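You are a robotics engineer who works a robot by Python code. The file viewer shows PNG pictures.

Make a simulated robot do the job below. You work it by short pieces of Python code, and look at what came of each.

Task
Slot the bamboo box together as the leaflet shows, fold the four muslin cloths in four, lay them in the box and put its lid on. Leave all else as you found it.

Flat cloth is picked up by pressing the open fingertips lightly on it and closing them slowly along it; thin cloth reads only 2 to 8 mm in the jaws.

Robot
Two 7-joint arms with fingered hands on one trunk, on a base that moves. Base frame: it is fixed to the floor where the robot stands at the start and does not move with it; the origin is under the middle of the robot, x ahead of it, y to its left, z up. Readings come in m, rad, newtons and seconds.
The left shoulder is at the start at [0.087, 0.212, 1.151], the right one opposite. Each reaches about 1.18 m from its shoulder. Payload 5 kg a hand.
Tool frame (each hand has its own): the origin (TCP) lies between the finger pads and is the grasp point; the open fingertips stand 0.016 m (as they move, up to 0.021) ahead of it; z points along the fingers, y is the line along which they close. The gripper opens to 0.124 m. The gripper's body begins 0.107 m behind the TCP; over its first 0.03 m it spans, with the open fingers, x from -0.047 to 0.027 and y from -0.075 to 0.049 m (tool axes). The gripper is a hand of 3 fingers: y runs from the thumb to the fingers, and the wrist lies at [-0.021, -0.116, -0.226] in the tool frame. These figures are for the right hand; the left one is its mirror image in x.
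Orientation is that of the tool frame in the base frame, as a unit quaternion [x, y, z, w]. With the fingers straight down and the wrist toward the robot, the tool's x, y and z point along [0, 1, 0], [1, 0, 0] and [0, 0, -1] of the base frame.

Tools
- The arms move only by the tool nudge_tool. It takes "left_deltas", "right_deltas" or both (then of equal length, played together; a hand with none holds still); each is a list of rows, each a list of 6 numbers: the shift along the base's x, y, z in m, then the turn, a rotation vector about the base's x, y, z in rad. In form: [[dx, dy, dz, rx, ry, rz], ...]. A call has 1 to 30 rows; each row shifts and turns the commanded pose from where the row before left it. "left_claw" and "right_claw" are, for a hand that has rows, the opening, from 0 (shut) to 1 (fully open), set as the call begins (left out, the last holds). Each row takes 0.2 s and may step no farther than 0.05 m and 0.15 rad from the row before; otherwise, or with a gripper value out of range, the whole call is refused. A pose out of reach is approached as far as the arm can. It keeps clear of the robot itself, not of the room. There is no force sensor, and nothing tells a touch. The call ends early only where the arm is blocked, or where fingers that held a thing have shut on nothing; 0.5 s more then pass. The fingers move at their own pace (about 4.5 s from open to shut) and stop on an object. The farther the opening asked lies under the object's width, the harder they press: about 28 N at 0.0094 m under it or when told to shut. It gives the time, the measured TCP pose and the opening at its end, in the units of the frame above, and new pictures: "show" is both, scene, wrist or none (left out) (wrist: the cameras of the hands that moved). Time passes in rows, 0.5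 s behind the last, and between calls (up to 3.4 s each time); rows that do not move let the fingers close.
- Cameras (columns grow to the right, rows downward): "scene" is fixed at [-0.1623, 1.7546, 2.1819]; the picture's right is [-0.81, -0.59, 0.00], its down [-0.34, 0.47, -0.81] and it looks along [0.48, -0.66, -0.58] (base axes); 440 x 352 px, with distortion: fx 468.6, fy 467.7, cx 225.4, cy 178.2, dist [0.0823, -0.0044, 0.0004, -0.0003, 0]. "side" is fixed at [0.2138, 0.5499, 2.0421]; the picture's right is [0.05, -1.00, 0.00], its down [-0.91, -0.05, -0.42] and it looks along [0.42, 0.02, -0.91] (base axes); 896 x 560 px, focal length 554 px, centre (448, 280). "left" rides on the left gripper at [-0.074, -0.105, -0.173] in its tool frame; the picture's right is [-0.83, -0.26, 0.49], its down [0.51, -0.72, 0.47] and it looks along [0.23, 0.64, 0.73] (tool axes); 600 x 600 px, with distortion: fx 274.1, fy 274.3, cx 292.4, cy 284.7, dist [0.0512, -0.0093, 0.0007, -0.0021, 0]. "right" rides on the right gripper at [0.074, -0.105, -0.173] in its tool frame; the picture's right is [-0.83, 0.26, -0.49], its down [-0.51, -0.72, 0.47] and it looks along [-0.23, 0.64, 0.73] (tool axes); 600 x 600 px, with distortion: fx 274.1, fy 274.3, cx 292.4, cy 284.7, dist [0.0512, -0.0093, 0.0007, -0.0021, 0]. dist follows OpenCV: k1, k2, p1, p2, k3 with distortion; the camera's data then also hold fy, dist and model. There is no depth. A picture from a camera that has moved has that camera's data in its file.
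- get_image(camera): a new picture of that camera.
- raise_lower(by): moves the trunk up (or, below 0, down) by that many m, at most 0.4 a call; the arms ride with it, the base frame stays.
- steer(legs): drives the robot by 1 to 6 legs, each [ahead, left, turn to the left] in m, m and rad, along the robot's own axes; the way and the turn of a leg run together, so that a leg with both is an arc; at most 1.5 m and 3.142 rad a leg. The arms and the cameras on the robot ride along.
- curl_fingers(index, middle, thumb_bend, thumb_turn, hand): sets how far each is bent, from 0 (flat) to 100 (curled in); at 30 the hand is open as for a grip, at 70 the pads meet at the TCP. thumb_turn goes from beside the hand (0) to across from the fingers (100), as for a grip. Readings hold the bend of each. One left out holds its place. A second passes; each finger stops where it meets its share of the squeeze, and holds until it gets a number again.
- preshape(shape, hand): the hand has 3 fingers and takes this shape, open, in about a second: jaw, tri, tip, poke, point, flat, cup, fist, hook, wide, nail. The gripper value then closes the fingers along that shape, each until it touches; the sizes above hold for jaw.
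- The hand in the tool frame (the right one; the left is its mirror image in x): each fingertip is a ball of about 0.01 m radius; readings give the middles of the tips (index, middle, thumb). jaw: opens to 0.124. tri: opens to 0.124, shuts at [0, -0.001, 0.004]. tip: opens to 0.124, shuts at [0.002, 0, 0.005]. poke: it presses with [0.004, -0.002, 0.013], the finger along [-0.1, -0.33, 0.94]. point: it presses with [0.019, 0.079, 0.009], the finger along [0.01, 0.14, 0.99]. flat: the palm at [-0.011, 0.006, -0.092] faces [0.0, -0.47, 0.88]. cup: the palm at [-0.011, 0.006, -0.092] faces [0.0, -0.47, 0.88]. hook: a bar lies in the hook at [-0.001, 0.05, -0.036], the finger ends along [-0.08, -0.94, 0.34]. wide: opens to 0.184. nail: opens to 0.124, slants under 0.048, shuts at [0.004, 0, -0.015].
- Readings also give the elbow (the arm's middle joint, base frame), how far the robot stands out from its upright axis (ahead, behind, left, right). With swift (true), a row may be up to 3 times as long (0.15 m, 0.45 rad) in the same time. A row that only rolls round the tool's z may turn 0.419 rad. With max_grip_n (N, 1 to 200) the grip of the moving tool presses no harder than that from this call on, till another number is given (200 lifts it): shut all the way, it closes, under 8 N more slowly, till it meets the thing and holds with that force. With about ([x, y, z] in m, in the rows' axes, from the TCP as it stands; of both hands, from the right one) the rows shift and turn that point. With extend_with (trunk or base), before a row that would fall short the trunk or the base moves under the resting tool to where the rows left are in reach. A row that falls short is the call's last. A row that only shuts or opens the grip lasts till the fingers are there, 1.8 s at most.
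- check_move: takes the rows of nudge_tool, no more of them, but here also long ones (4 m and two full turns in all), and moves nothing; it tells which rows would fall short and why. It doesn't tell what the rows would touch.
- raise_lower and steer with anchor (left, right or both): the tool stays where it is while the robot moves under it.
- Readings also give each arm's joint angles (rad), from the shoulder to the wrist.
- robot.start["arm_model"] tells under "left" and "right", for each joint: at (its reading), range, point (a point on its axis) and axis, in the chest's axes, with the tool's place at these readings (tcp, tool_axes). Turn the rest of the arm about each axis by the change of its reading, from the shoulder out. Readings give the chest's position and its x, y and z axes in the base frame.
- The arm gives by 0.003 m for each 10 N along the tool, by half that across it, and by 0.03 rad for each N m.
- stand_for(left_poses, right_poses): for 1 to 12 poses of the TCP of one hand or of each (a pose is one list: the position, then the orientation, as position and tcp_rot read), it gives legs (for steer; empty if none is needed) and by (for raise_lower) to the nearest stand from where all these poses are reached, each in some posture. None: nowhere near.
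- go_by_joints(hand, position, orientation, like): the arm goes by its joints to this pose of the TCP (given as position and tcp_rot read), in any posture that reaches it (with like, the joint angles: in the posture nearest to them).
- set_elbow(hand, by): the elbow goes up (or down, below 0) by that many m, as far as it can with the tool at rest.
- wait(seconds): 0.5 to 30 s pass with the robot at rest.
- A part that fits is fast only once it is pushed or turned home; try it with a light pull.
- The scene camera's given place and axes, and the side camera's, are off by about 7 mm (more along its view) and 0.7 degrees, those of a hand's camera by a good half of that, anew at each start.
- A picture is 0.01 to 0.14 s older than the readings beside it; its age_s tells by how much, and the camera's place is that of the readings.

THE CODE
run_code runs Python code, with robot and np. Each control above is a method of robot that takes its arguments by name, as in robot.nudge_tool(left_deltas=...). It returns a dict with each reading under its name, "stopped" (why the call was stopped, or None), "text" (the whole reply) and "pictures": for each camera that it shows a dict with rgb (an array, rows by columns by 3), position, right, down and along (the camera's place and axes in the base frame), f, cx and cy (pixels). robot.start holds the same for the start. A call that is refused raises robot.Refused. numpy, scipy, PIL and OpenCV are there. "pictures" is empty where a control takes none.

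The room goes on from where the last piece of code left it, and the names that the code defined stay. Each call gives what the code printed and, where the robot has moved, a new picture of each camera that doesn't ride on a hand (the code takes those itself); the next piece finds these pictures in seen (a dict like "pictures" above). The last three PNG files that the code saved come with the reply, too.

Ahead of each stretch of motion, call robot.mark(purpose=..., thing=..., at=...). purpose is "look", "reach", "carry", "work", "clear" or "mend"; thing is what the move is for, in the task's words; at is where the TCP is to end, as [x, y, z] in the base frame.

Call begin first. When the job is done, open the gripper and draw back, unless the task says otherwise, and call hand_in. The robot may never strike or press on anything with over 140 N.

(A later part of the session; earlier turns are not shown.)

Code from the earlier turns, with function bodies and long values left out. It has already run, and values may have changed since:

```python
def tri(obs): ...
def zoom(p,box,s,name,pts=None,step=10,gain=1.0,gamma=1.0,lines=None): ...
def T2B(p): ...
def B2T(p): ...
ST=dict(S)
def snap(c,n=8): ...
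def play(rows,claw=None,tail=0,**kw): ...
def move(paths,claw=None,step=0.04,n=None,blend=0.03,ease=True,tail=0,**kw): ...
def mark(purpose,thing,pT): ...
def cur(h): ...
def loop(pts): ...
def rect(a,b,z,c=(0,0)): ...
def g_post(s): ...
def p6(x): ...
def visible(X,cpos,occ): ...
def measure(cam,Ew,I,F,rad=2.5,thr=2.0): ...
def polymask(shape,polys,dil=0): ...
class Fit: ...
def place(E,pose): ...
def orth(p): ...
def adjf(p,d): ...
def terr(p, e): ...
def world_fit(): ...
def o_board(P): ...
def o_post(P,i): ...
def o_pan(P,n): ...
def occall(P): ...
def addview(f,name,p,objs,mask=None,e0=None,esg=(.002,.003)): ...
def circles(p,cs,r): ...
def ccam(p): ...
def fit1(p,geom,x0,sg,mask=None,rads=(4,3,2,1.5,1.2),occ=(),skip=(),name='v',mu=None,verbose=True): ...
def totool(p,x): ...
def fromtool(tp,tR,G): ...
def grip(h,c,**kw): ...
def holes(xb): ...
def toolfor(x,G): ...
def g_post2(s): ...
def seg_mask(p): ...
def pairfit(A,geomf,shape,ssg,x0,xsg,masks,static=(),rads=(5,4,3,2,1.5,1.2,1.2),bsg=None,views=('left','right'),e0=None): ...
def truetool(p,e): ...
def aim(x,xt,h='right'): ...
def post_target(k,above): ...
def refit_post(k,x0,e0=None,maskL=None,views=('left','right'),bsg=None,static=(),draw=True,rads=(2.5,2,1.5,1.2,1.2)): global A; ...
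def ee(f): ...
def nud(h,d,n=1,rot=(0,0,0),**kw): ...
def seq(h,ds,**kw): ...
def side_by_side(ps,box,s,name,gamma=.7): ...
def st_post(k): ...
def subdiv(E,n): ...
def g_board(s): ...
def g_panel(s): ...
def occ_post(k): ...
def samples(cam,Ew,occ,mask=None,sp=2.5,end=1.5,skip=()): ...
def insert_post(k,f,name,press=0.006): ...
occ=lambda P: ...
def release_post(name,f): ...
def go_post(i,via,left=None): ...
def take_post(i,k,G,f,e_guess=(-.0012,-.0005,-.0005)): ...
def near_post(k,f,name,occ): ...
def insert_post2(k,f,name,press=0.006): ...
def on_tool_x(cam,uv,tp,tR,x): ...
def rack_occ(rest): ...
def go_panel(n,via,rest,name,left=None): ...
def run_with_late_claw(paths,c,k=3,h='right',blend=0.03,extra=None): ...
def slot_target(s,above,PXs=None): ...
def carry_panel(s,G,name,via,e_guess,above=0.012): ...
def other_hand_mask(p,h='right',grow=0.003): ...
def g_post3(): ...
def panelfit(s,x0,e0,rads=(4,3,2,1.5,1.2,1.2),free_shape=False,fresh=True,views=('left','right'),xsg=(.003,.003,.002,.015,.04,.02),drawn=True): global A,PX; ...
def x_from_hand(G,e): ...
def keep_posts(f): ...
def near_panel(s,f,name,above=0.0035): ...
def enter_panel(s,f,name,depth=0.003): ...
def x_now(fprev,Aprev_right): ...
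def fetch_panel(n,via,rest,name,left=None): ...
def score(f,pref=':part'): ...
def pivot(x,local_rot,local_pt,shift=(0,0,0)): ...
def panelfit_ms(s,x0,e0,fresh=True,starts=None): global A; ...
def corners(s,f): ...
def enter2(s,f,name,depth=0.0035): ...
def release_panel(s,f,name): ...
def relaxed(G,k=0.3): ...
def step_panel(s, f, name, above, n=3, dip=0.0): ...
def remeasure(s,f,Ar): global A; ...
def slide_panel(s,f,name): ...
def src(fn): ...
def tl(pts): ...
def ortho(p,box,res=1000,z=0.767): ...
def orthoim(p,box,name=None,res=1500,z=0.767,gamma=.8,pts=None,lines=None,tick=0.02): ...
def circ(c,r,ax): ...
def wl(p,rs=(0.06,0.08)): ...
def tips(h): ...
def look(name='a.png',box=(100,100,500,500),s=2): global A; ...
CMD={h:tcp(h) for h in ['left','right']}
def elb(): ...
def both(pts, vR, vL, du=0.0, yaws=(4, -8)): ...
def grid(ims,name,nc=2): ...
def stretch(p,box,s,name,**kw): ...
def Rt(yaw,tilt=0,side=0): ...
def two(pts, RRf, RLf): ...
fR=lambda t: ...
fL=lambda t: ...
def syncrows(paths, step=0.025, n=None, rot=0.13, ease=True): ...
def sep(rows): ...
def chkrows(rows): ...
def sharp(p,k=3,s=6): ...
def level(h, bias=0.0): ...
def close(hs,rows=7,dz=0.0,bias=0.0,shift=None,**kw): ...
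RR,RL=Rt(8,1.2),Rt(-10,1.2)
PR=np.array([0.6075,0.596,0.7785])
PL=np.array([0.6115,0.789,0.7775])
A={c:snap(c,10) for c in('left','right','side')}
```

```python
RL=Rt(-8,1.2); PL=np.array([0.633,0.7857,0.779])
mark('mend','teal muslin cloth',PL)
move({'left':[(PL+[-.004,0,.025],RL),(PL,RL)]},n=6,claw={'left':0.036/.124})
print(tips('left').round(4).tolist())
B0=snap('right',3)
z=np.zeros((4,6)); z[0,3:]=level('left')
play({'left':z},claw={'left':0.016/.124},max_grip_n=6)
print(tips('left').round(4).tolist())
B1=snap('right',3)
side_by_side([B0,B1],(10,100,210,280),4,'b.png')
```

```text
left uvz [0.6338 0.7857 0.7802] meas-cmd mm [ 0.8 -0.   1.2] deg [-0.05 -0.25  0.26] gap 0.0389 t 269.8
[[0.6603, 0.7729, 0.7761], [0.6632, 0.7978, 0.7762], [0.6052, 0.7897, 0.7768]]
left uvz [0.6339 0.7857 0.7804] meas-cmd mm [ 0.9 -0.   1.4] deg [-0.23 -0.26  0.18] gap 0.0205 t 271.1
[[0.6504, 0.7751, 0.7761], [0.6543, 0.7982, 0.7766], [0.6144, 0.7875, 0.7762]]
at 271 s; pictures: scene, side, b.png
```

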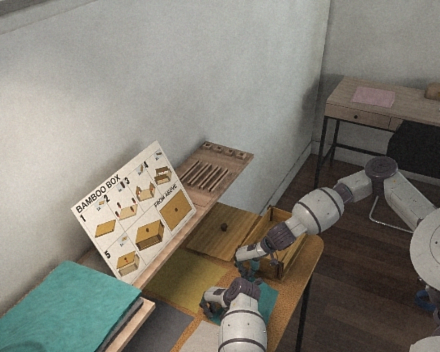

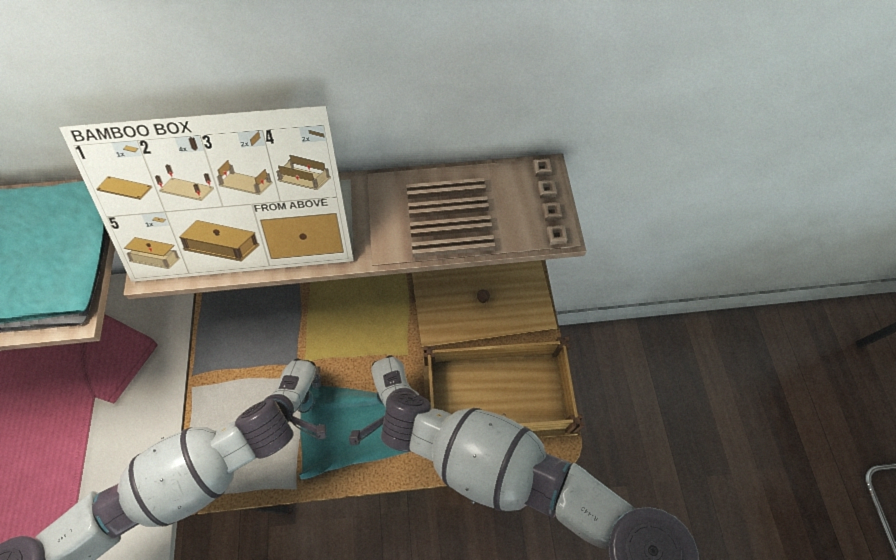

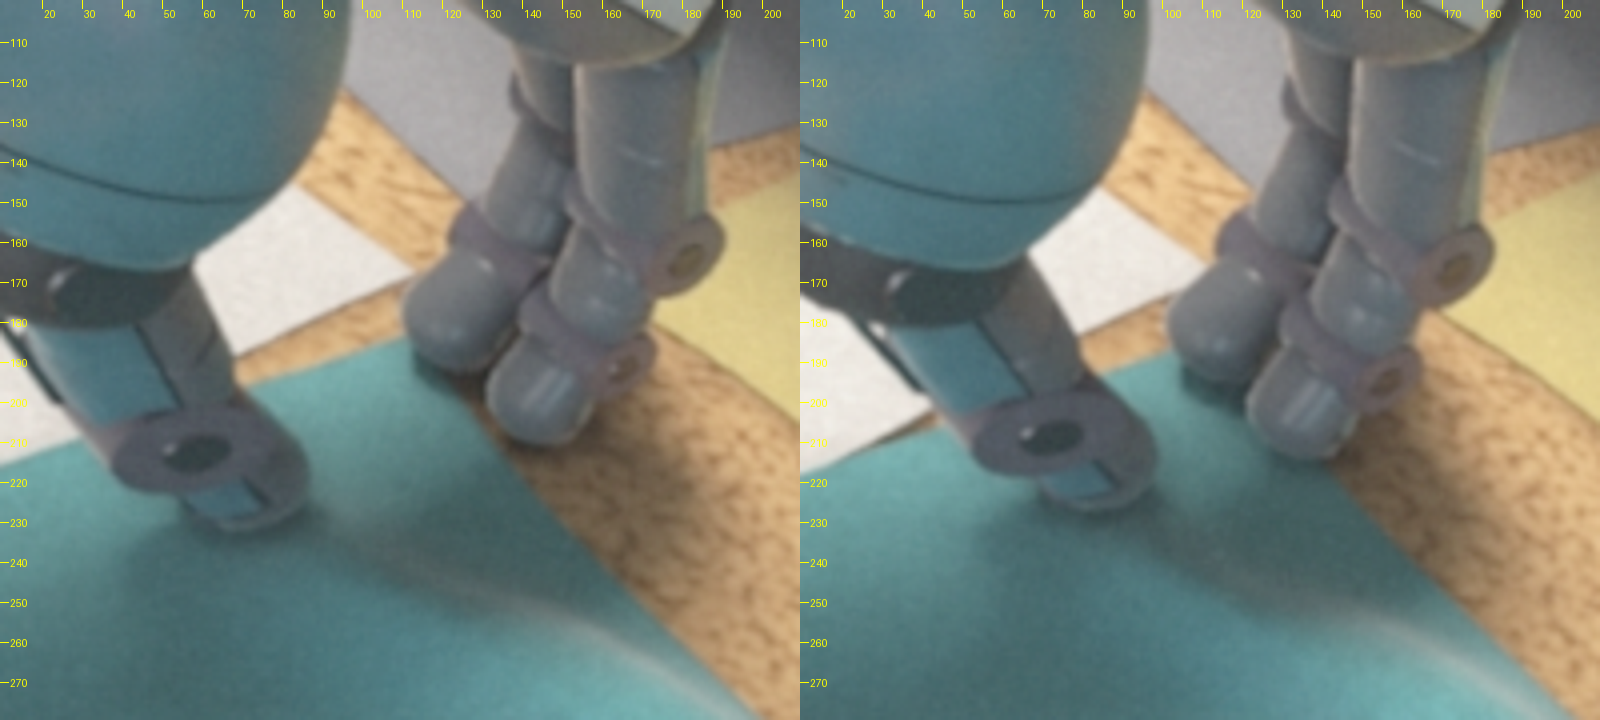

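```python
z=np.zeros((1,6)); z[0,3:]=level('left',0.002); z[0,2]=-.0005
play({'left':z})
print(tips('left').round(4).tolist())
B0=snap('right',3)
play({'left':np.zeros((6,6))},claw={'left':0.0})
print(tips('left').round(4).tolist())
B1=snap('right',3)
side_by_side([B0,B1],(10,100,210,280),4,'b.png')
```

```text
left uvz [0.6335 0.7852 0.7802] meas-cmd mm [ 0.5 -0.5  1.7] deg [-0.14  0.02  0.26] gap 0.0167 t 271.9
[[0.6492, 0.7749, 0.7743], [0.6523, 0.7983, 0.7745], [0.615, 0.788, 0.7761]]
left uvz [0.6336 0.7853 0.7797] meas-cmd mm [ 0.6 -0.4  1.2] deg [-0.21  0.11  0.26] gap 0.0 t 274.4
[[0.6372, 0.7766, 0.7745], [0.6387, 0.8006, 0.7756], [0.6256, 0.7879, 0.7768]]
at 274 s; pictures: scene, side, b.png
```

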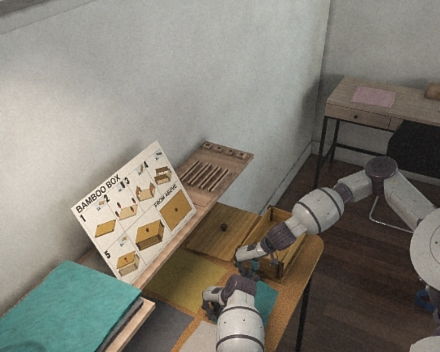

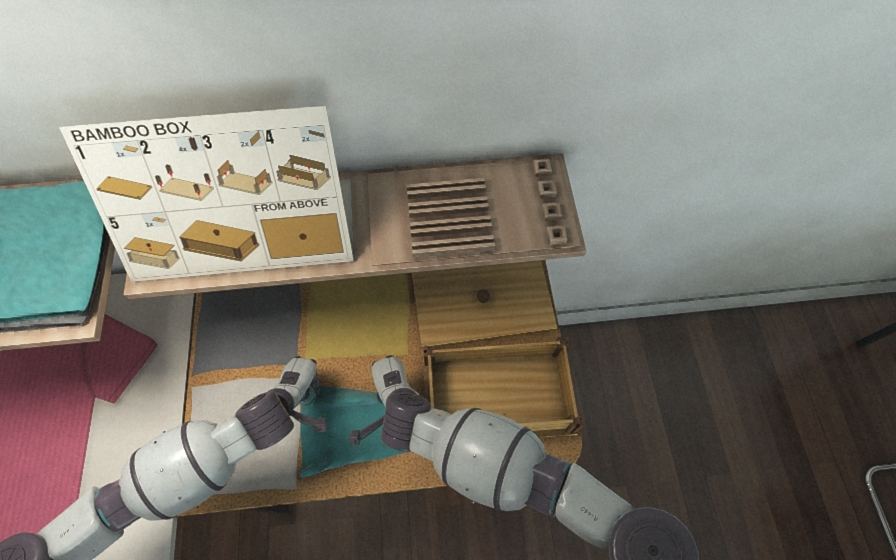

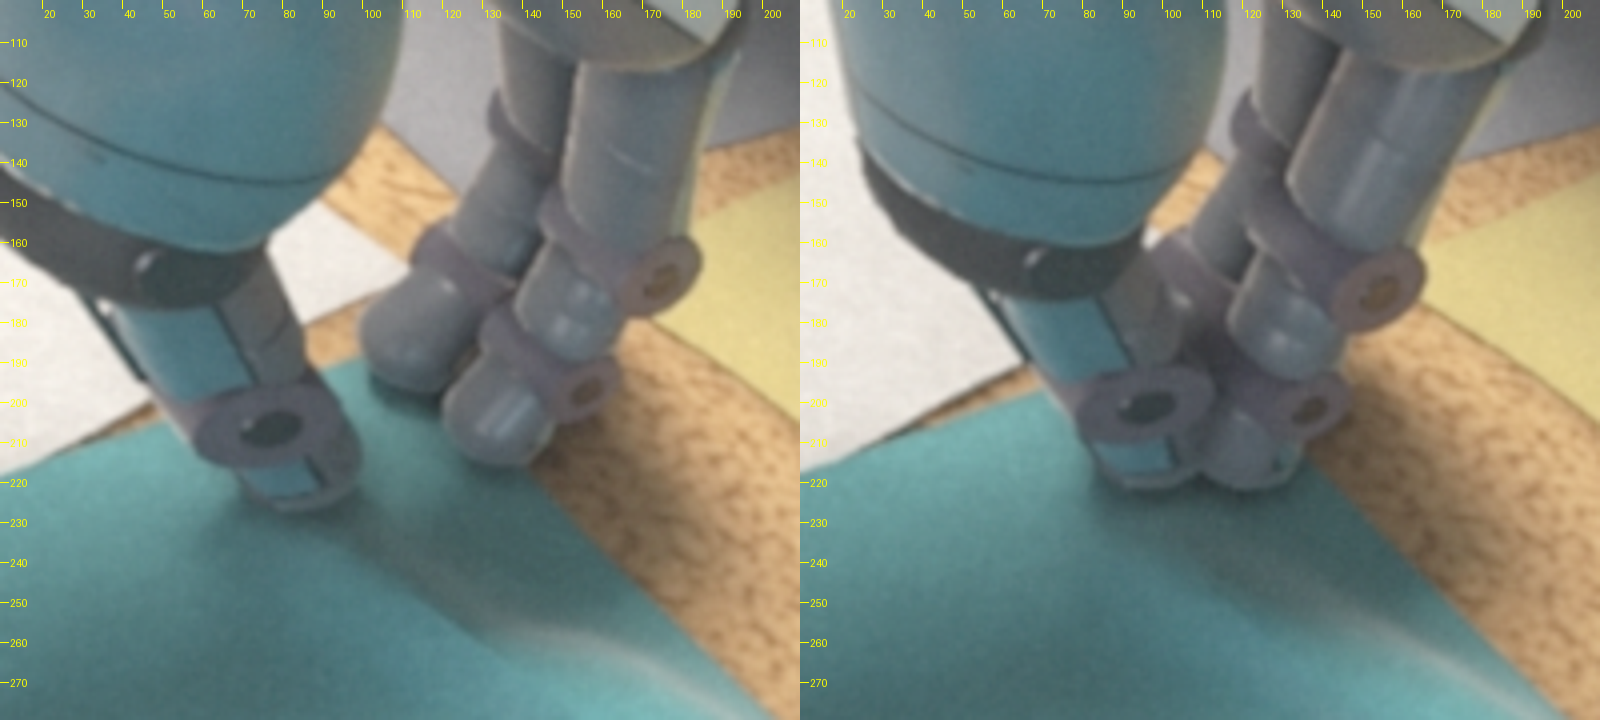

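```python
mark('mend','teal muslin cloth',PL+[0,0,.025])
play({'left':np.array([[0,0,0,0,0,0],[0,0,0,0,0,0],[0,0,.005,0,0,0],[0,0,.01,0,0,0],[0,0,.01,0,0,0]])},max_grip_n=25)
print(tips('left').round(4).tolist())
B2=snap('right',3)
side_by_side([B1,B2],(10,100,210,280),4,'b.png')
```

```text
left uvz [0.633  0.786  0.8044] meas-cmd mm [0.  0.3 0.9] deg [-0.21  0.11  0.26] gap 0.0 t 275.8
[[0.6384, 0.7769, 0.7986], [0.6402, 0.7998, 0.799], [0.6257, 0.7882, 0.8007]]
at 276 s; pictures: scene, side, b.png
```

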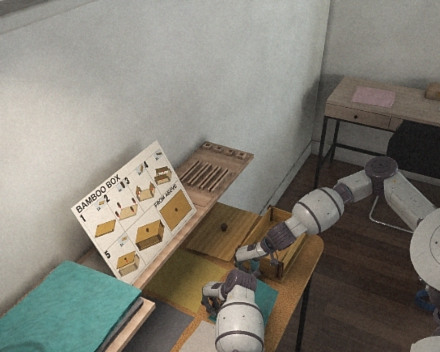

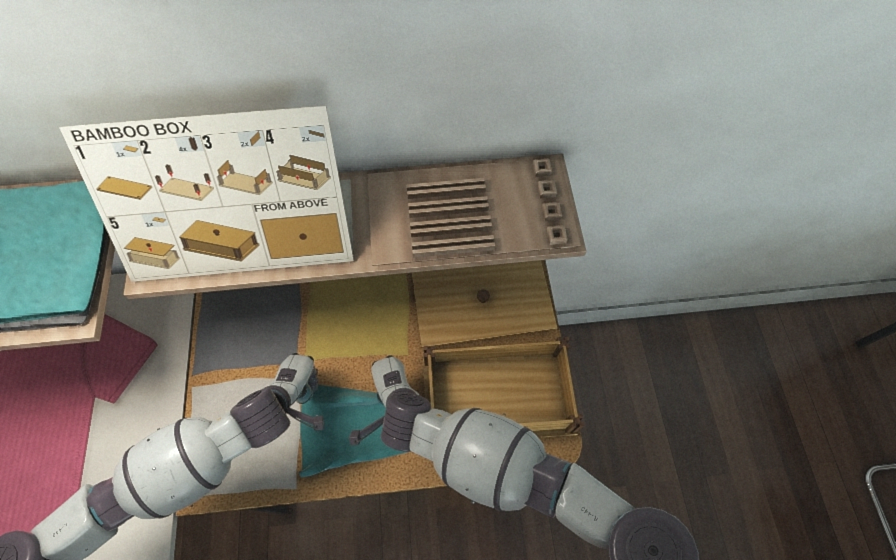

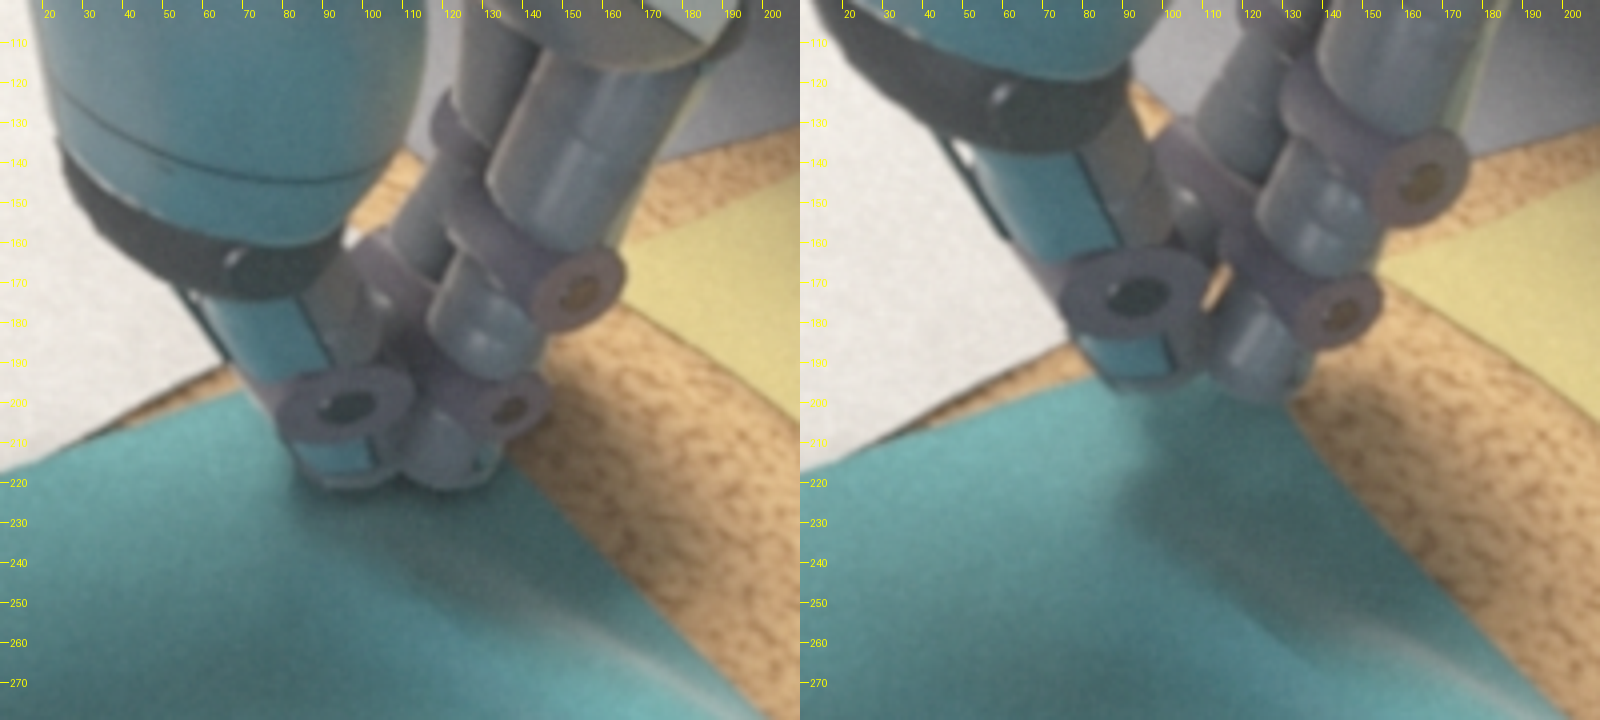

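```python
A={c:snap(c,10) for c in('left','right','side')}
grid([orthoim(A[c],(0.56,0.70,0.70,0.86),res=4000) for c in('left','right')],'c.png')
```

```text
at 276 s; pictures: c.png
```

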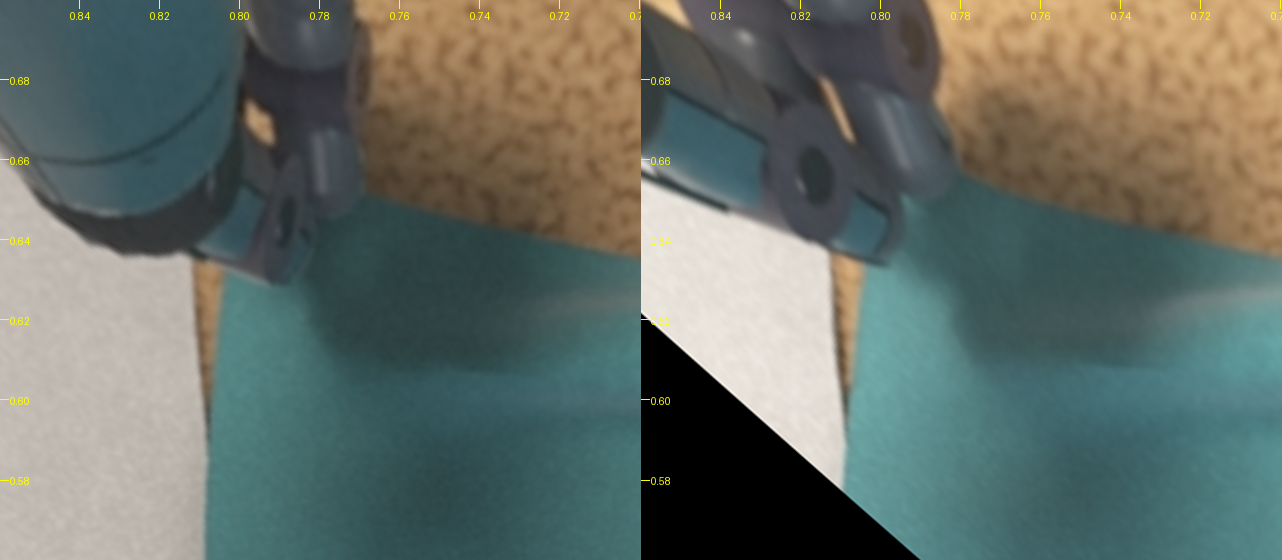

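```python
RL=Rt(-14,-0.3); PL=np.array([0.620,0.784,0.7772])
mark('mend','teal muslin cloth',PL)
move({'left':[(PL+[0,0,.022],RL)]},n=3,claw={'left':0.042/.124},tail=4)
move({'left':[(PL,RL)]},n=3)
print(tips('left').round(4).tolist())
B0=snap('right',3)
close(['left'],rows=9,bias=0.0015)
B1=snap('right',3)
side_by_side([B0,B1],(10,100,210,280),4,'b.png')
```

```text
left uvz [0.6202 0.7844 0.8007] meas-cmd mm [0.2 0.4 1.5] deg [-0.01  0.03  0.18] gap 0.04 t 277.8
left uvz [0.6204 0.7845 0.7796] meas-cmd mm [0.4 0.5 2.4] deg [-0.04 -0.13  0.18] gap 0.0401 t 278.8
[[0.6483, 0.7684, 0.7746], [0.6536, 0.7926, 0.7749], [0.5894, 0.7925, 0.7757]]
left uvz [0.62   0.7828 0.7814] meas-cmd mm [ 0.  -1.2  4.2] deg [-0.13 -0.07  0.18] gap 0.0 t 281.1
left [[0.6228, 0.7736, 0.7759], [0.6275, 0.7981, 0.7768], [0.6083, 0.7868, 0.777]]
at 281 s; pictures: scene, side, b.png
```

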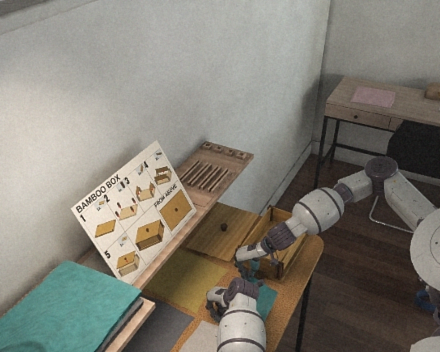

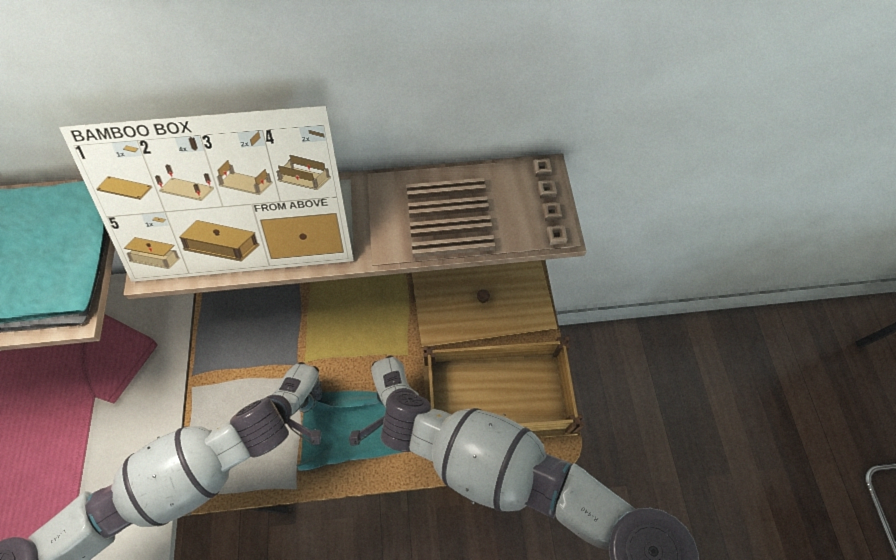

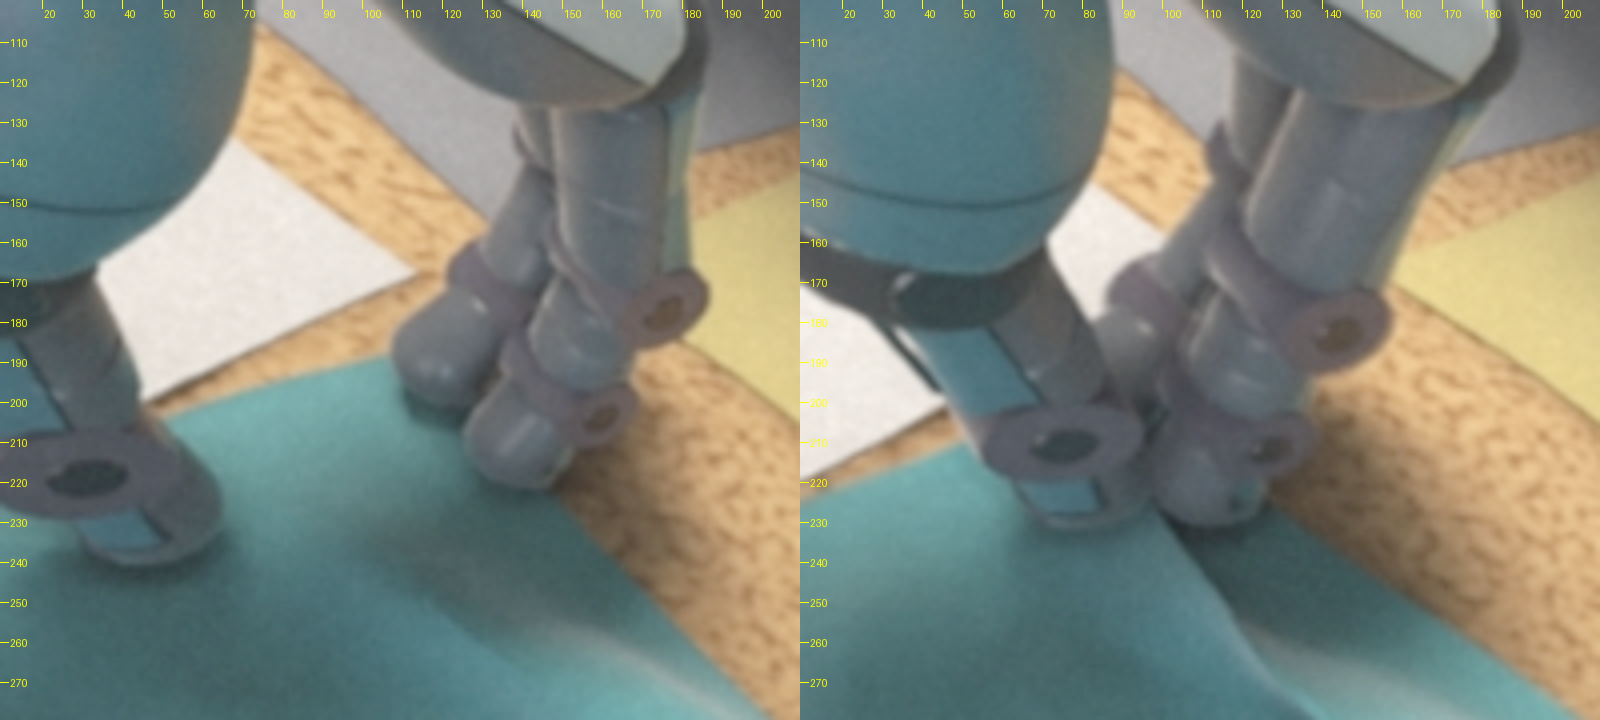

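```python
RR,RL=Rt(8,0),Rt(-12,0)
P={'right':[((0.605,0.594,0.84),RR),((0.59,0.588,0.93),RR),((0.62,0.585,1.02),RR)],'left':[((0.612,0.784,0.84),RL),((0.59,0.780,0.93),RL),((0.62,0.778,1.02),RL)]}
rows=syncrows(P,0.025); print(sep(rows).round(3)); assert chkrows(rows)
mark('mend','teal muslin cloth',(0.62,0.585,1.02))
play(rows); elb()
A={c:snap(c,3) for c in('left','right')}
A={c:snap(c,2) for c in('left','right','side')}
zoom(A['left'],(200,100,600,500),2,'a.png',gamma=.8,step=20); zoom(A['right'],(0,100,400,500),2,'b.png',gamma=.8,step=20)
```

```text
[0.192 0.19  0.19  0.19  0.191 0.192 0.192 0.192 0.192 0.192 0.193 0.193 0.193]
13 rows ok
right uvz [0.6203 0.5847 1.0209] meas-cmd mm [ 0.3 -0.3  0.9] deg [-0.16 -0.16  0.05] gap 0.0 t 284.9
left uvz [0.6206 0.7775 1.0209] meas-cmd mm [ 0.6 -0.5  0.9] deg [-0.03 -0.16  0.21] gap 0.0 t 284.9
elbows [0.3365 1.2087 1.116 ] [0.2172 0.2138 1.2581]
at 286 s; pictures: scene, side, a.png, b.png
```

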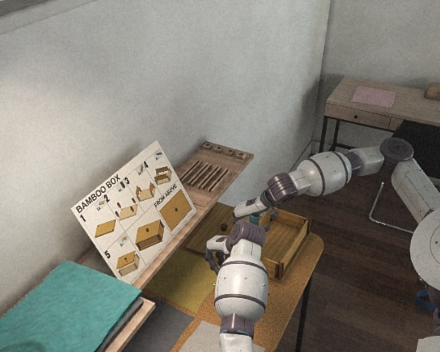

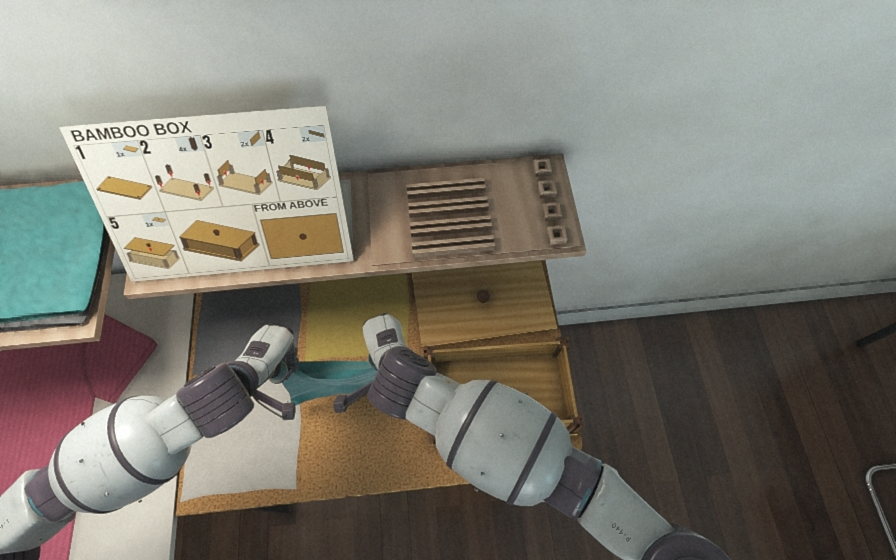

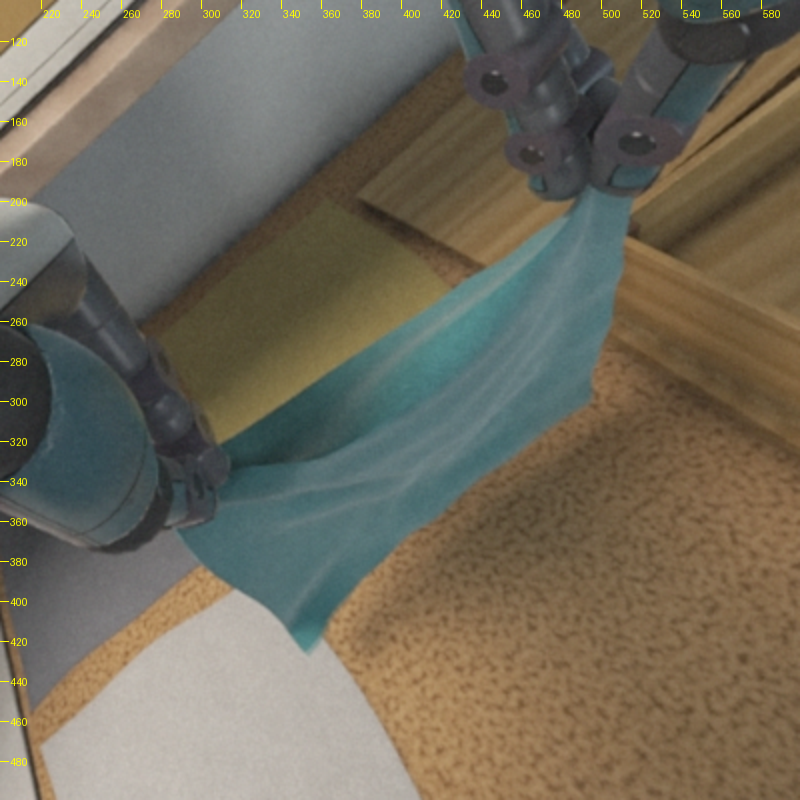

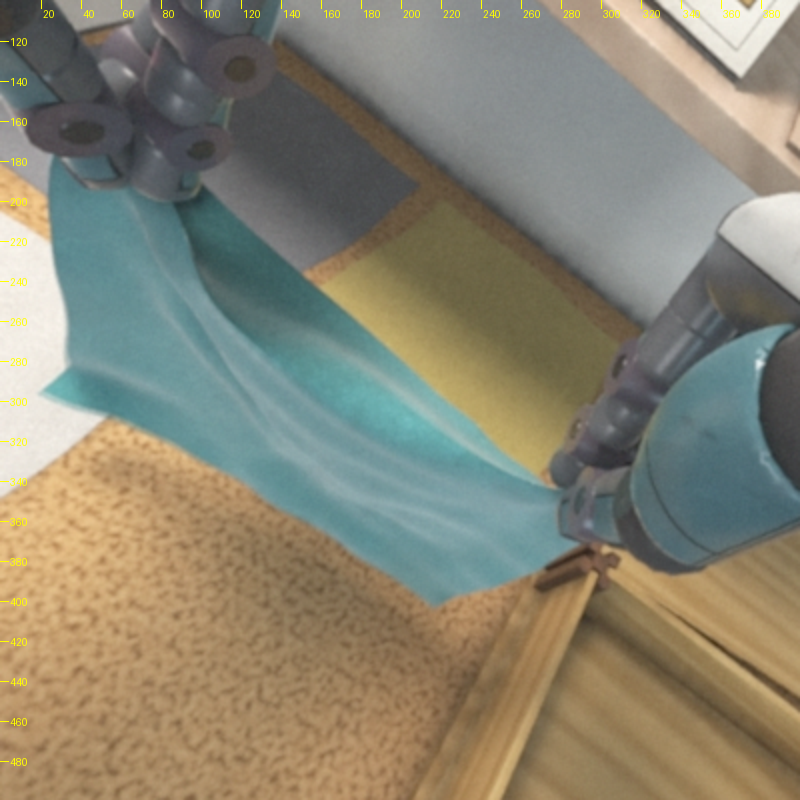

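```python
cl,cr=ccam(A['left']),ccam(A['right'])
for a,b in[((353,426),(20,295)),((495,300),(217,402))]:
    X,e=tri([(cl,a),(cr,b)]); print(B2T(X),e)
W=[(0.665,1.012),(0.645,0.975),(0.55,0.925),(0.47,0.90),(0.43,0.893)]
P={'right':[((u,0.583,z),RR) for u,z in W],'left':[((u,0.777,z),RL) for u,z in W]}
rows=syncrows(P,0.022); assert chkrows(rows)
mark('mend','teal muslin cloth',(0.43,0.583,0.893))
play(rows); elb()
A={c:snap(c,4) for c in('left','right','side')}
zoom(A['left'],(200,100,600,500),2,'a.png',gamma=.8,step=20); zoom(A['right'],(0,100,400,500),2,'b.png',gamma=.8,step=20)
orthoim(A['side'],(0.38,0.72,0.50,0.84),'c.png',res=2500)
```

```text
[0.5874 0.8063 0.8512] [array([0.5, 0.7]), array([ 0.8, -0.7])]
[0.6129 0.5791 0.8119] [array([1.7, 1.2]), array([ 0.9, -1.7])]
18 rows ok
right uvz [0.4296 0.5826 0.8936] meas-cmd mm [-0.4 -0.4  0.6] deg [0.08 0.24 0.05] gap 0.0 t 290.5
left uvz [0.4305 0.7769 0.8938] meas-cmd mm [ 0.5 -0.1  0.8] deg [-0.16  0.03  0.21] gap 0.0 t 290.5
elbows [0.2937 1.2563 1.04  ] [0.1383 0.1478 1.196 ]
at 291 s; pictures: scene, side, a.png, b.png, c.png
```

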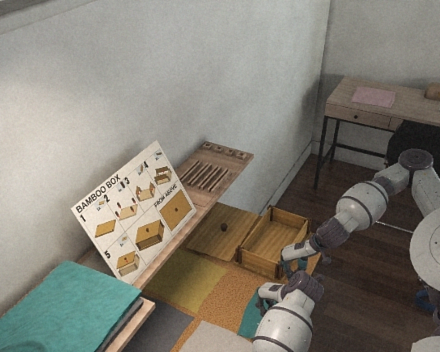

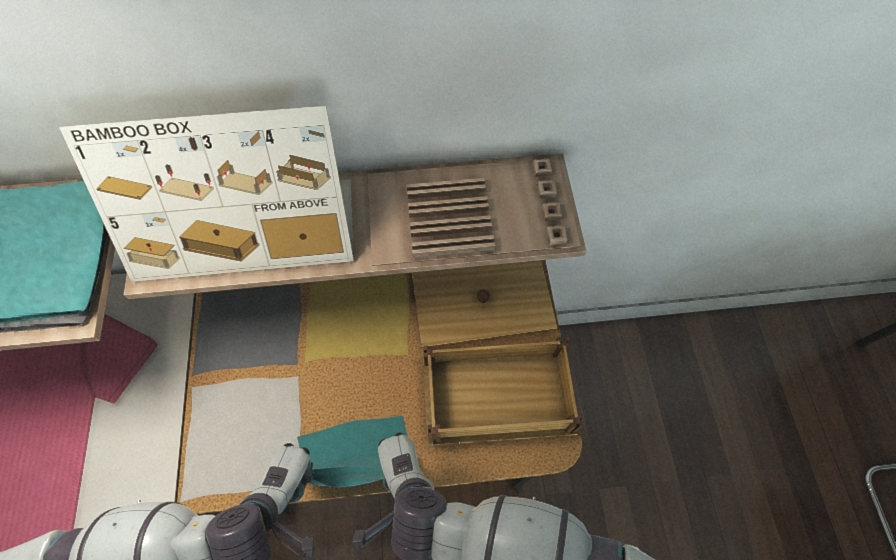

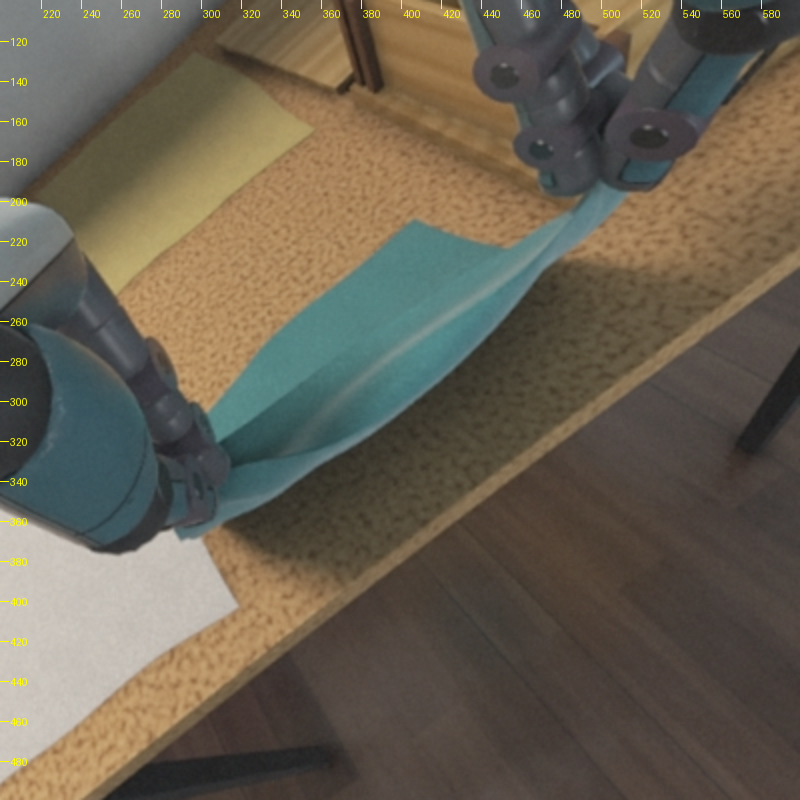

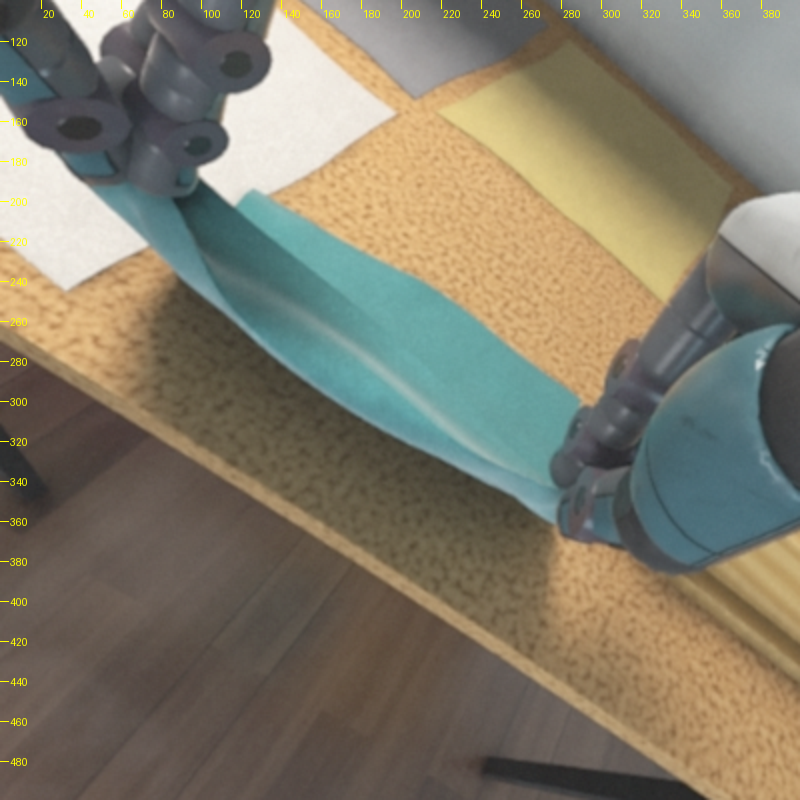

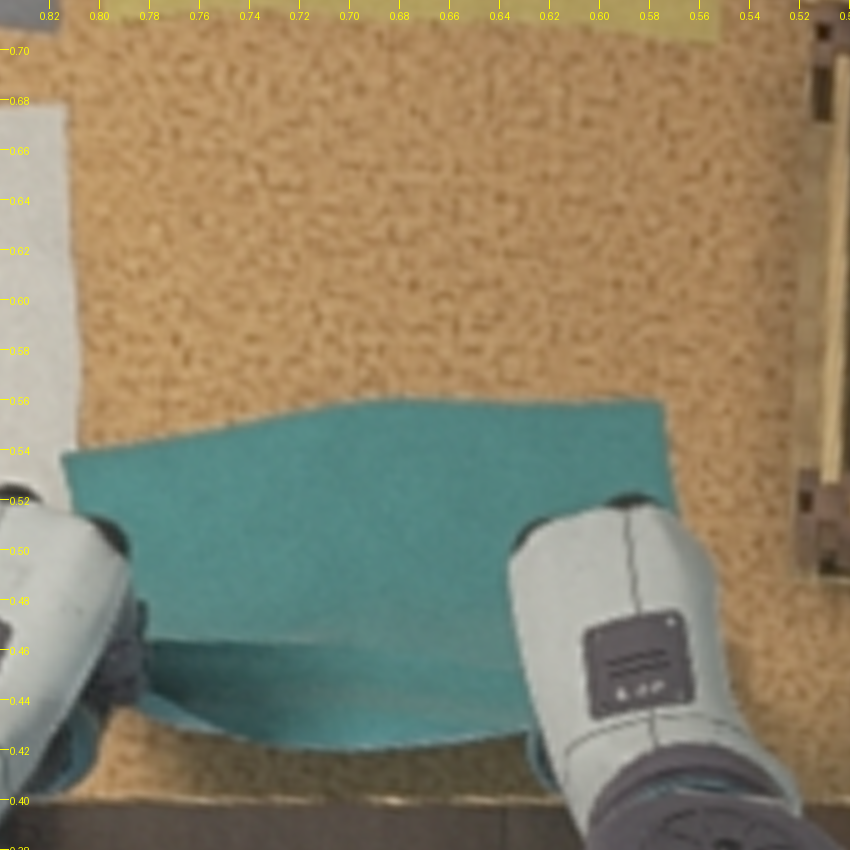

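```python
P={'right':[((0.445,0.586,0.868),Rt(9,2)),((0.49,0.591,0.842),Rt(11,4)),((0.525,0.594,0.812),Rt(13,4)),((0.533,0.594,0.786),Rt(13,2))],
   'left':[((0.435,0.780,0.862),Rt(-11,2)),((0.470,0.785,0.838),Rt(-9,4)),((0.502,0.788,0.810),Rt(-7,4)),((0.509,0.788,0.785),Rt(-7,2))]}
rows=syncrows(P,0.02); print(sep(rows).round(3)); assert chkrows(rows)
mark('work','teal muslin cloth',(0.533,0.594,0.786))
play(rows); elb()
A={c:snap(c,4) for c in('left','right','side')}
zoom(A['left'],(200,100,600,550),2,'a.png',gamma=.8,step=20); zoom(A['right'],(0,100,400,550),2,'b.png',gamma=.8,step=20)
grid([orthoim(A[c],(0.38,0.62,0.52,0.86),res=2000) for c in('left','right','side')],'c.png')
```

```text
[0.194 0.194 0.195 0.195 0.195 0.195 0.195 0.195 0.195 0.195]
10 rows ok
right uvz [0.5329 0.5932 0.7871] meas-cmd mm [-0.1 -0.8  1.1] deg [-0.22  0.01 -0.03] gap 0.0 t 293.1
left uvz [0.5097 0.7874 0.7868] meas-cmd mm [ 0.7 -0.6  1.8] deg [-0.31 -0.15  0.06] gap 0.0 t 293.1
elbows [0.2791 1.2536 0.9939] [0.2035 0.1878 1.1578]
at 293 s; pictures: scene, side, a.png, b.png, c.png
```

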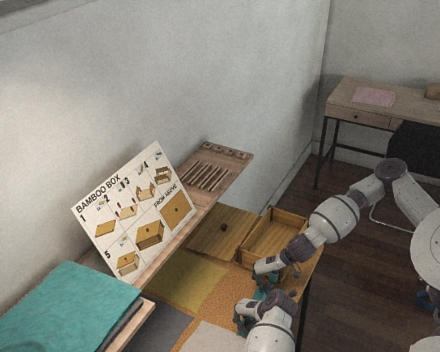

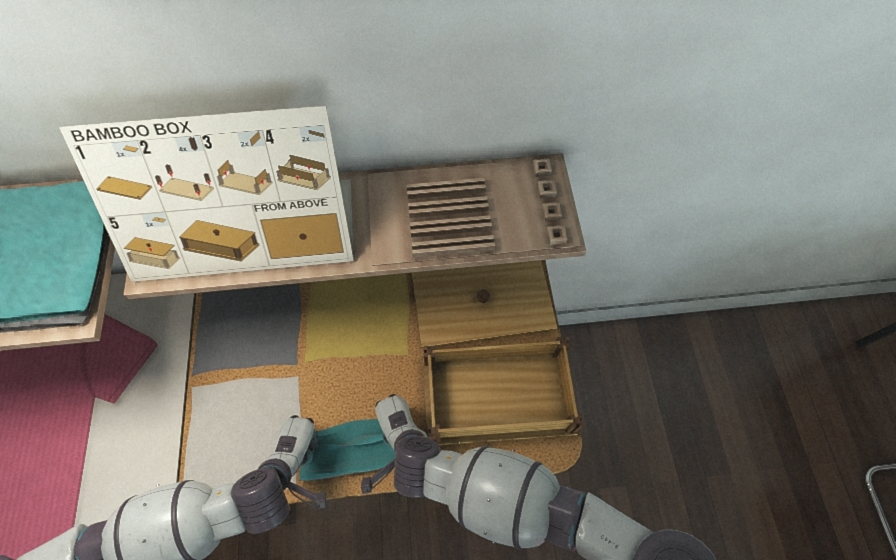

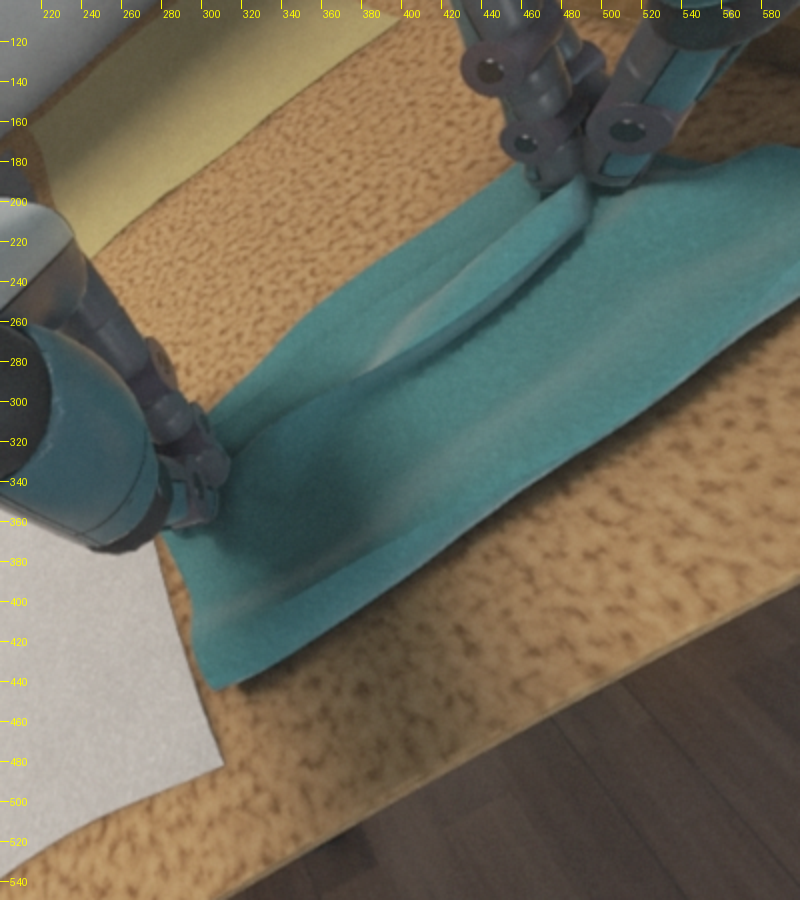

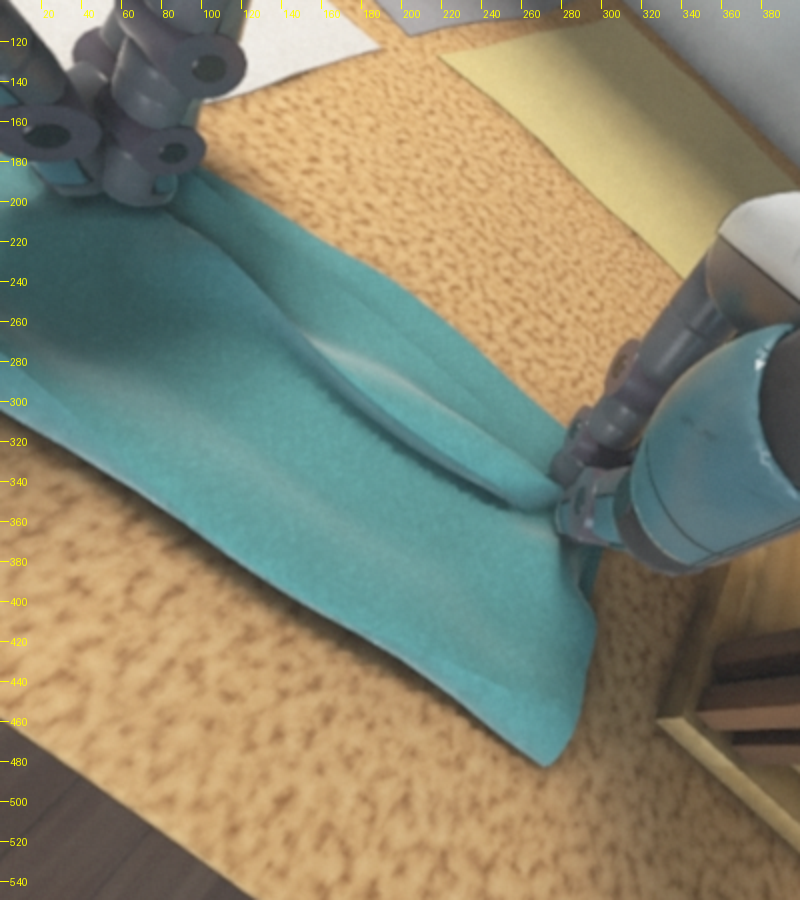

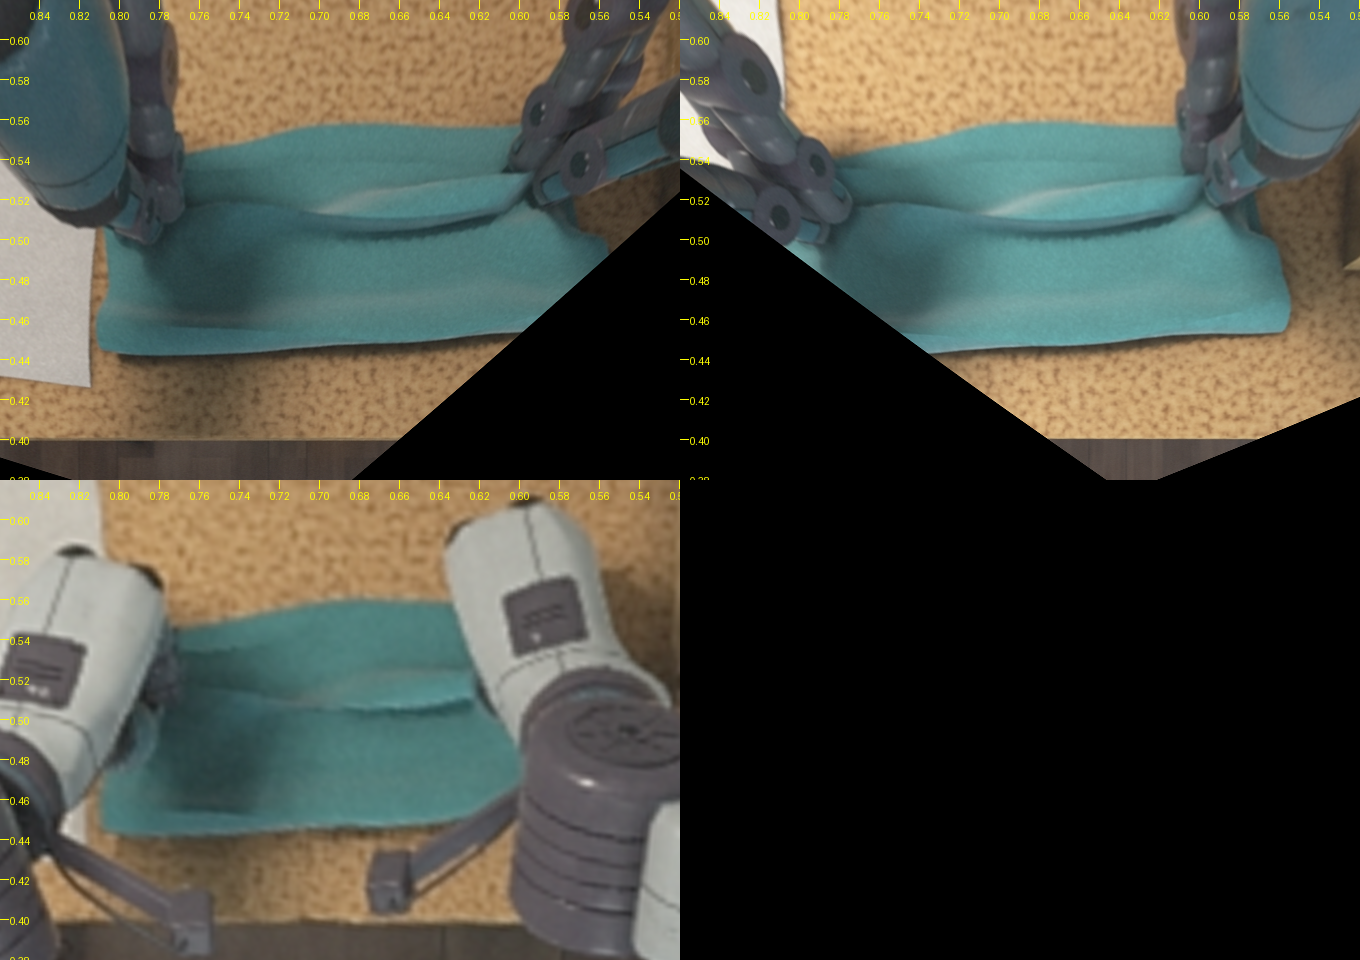

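```python
mark('work','teal muslin cloth',cur('right')[0]+[.008,0,-.004])
rows={}
for h,dz in(('right',-.0045),('left',-.0045)):
    rows[h]=np.array([[0,0,dz/2,0,0,0],[0,0,dz/2,0,0,0]])
play(rows)
for h in('left','right'): print(h,tips(h).round(4).tolist())
rows={h:np.r_[np.zeros((1,6)),np.tile(np.r_[CMD[h][1][:,1]*[1,1,0]*0.002,0,0,0],(4,1))] for h in('left','right')}
play(rows,claw={'left':0.024/.124,'right':0.024/.124})
for h in('left','right'): print(h,tips(h).round(4).tolist())
A={c:snap(c,4) for c in('left','right','side')}
zoom(A['left'],(200,100,600,550),2,'a.png',gamma=.8,step=20); zoom(A['right'],(0,100,400,550),2,'b.png',gamma=.8,step=20)
```

```text
right uvz [0.5327 0.5933 0.783 ] meas-cmd mm [-0.3 -0.7  1.5] deg [-0.14 -0.07 -0.03] gap 0.0 t 293.8
left uvz [0.51   0.7875 0.7836] meas-cmd mm [ 1.  -0.5  3.1] deg [-0.31 -0.15  0.06] gap 0.0 t 293.8
left [[0.5113, 0.779, 0.7788], [0.5137, 0.8035, 0.7793], [0.5033, 0.79, 0.7795]]
right [[0.5346, 0.6034, 0.7782], [0.5398, 0.5796, 0.7798], [0.523, 0.5905, 0.7786]]
left uvz [0.5178 0.7865 0.7815] meas-cmd mm [ 0.9 -0.5  1. ] deg [-0.38 -0.05  0.06] gap 0.0232 t 295.9
right uvz [0.5413 0.5958 0.7823] meas-cmd mm [0.5 0.  0.8] deg [-0.22  0.01 -0.09] gap 0.023 t 295.9
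left [[0.539, 0.7751, 0.7774], [0.5414, 0.7998, 0.7772], [0.4948, 0.7901, 0.7765]]
right [[0.5601, 0.6087, 0.7786], [0.5666, 0.5857, 0.7782], [0.5197, 0.5908, 0.7782]]
at 296 s; pictures: scene, side, a.png, b.png
```

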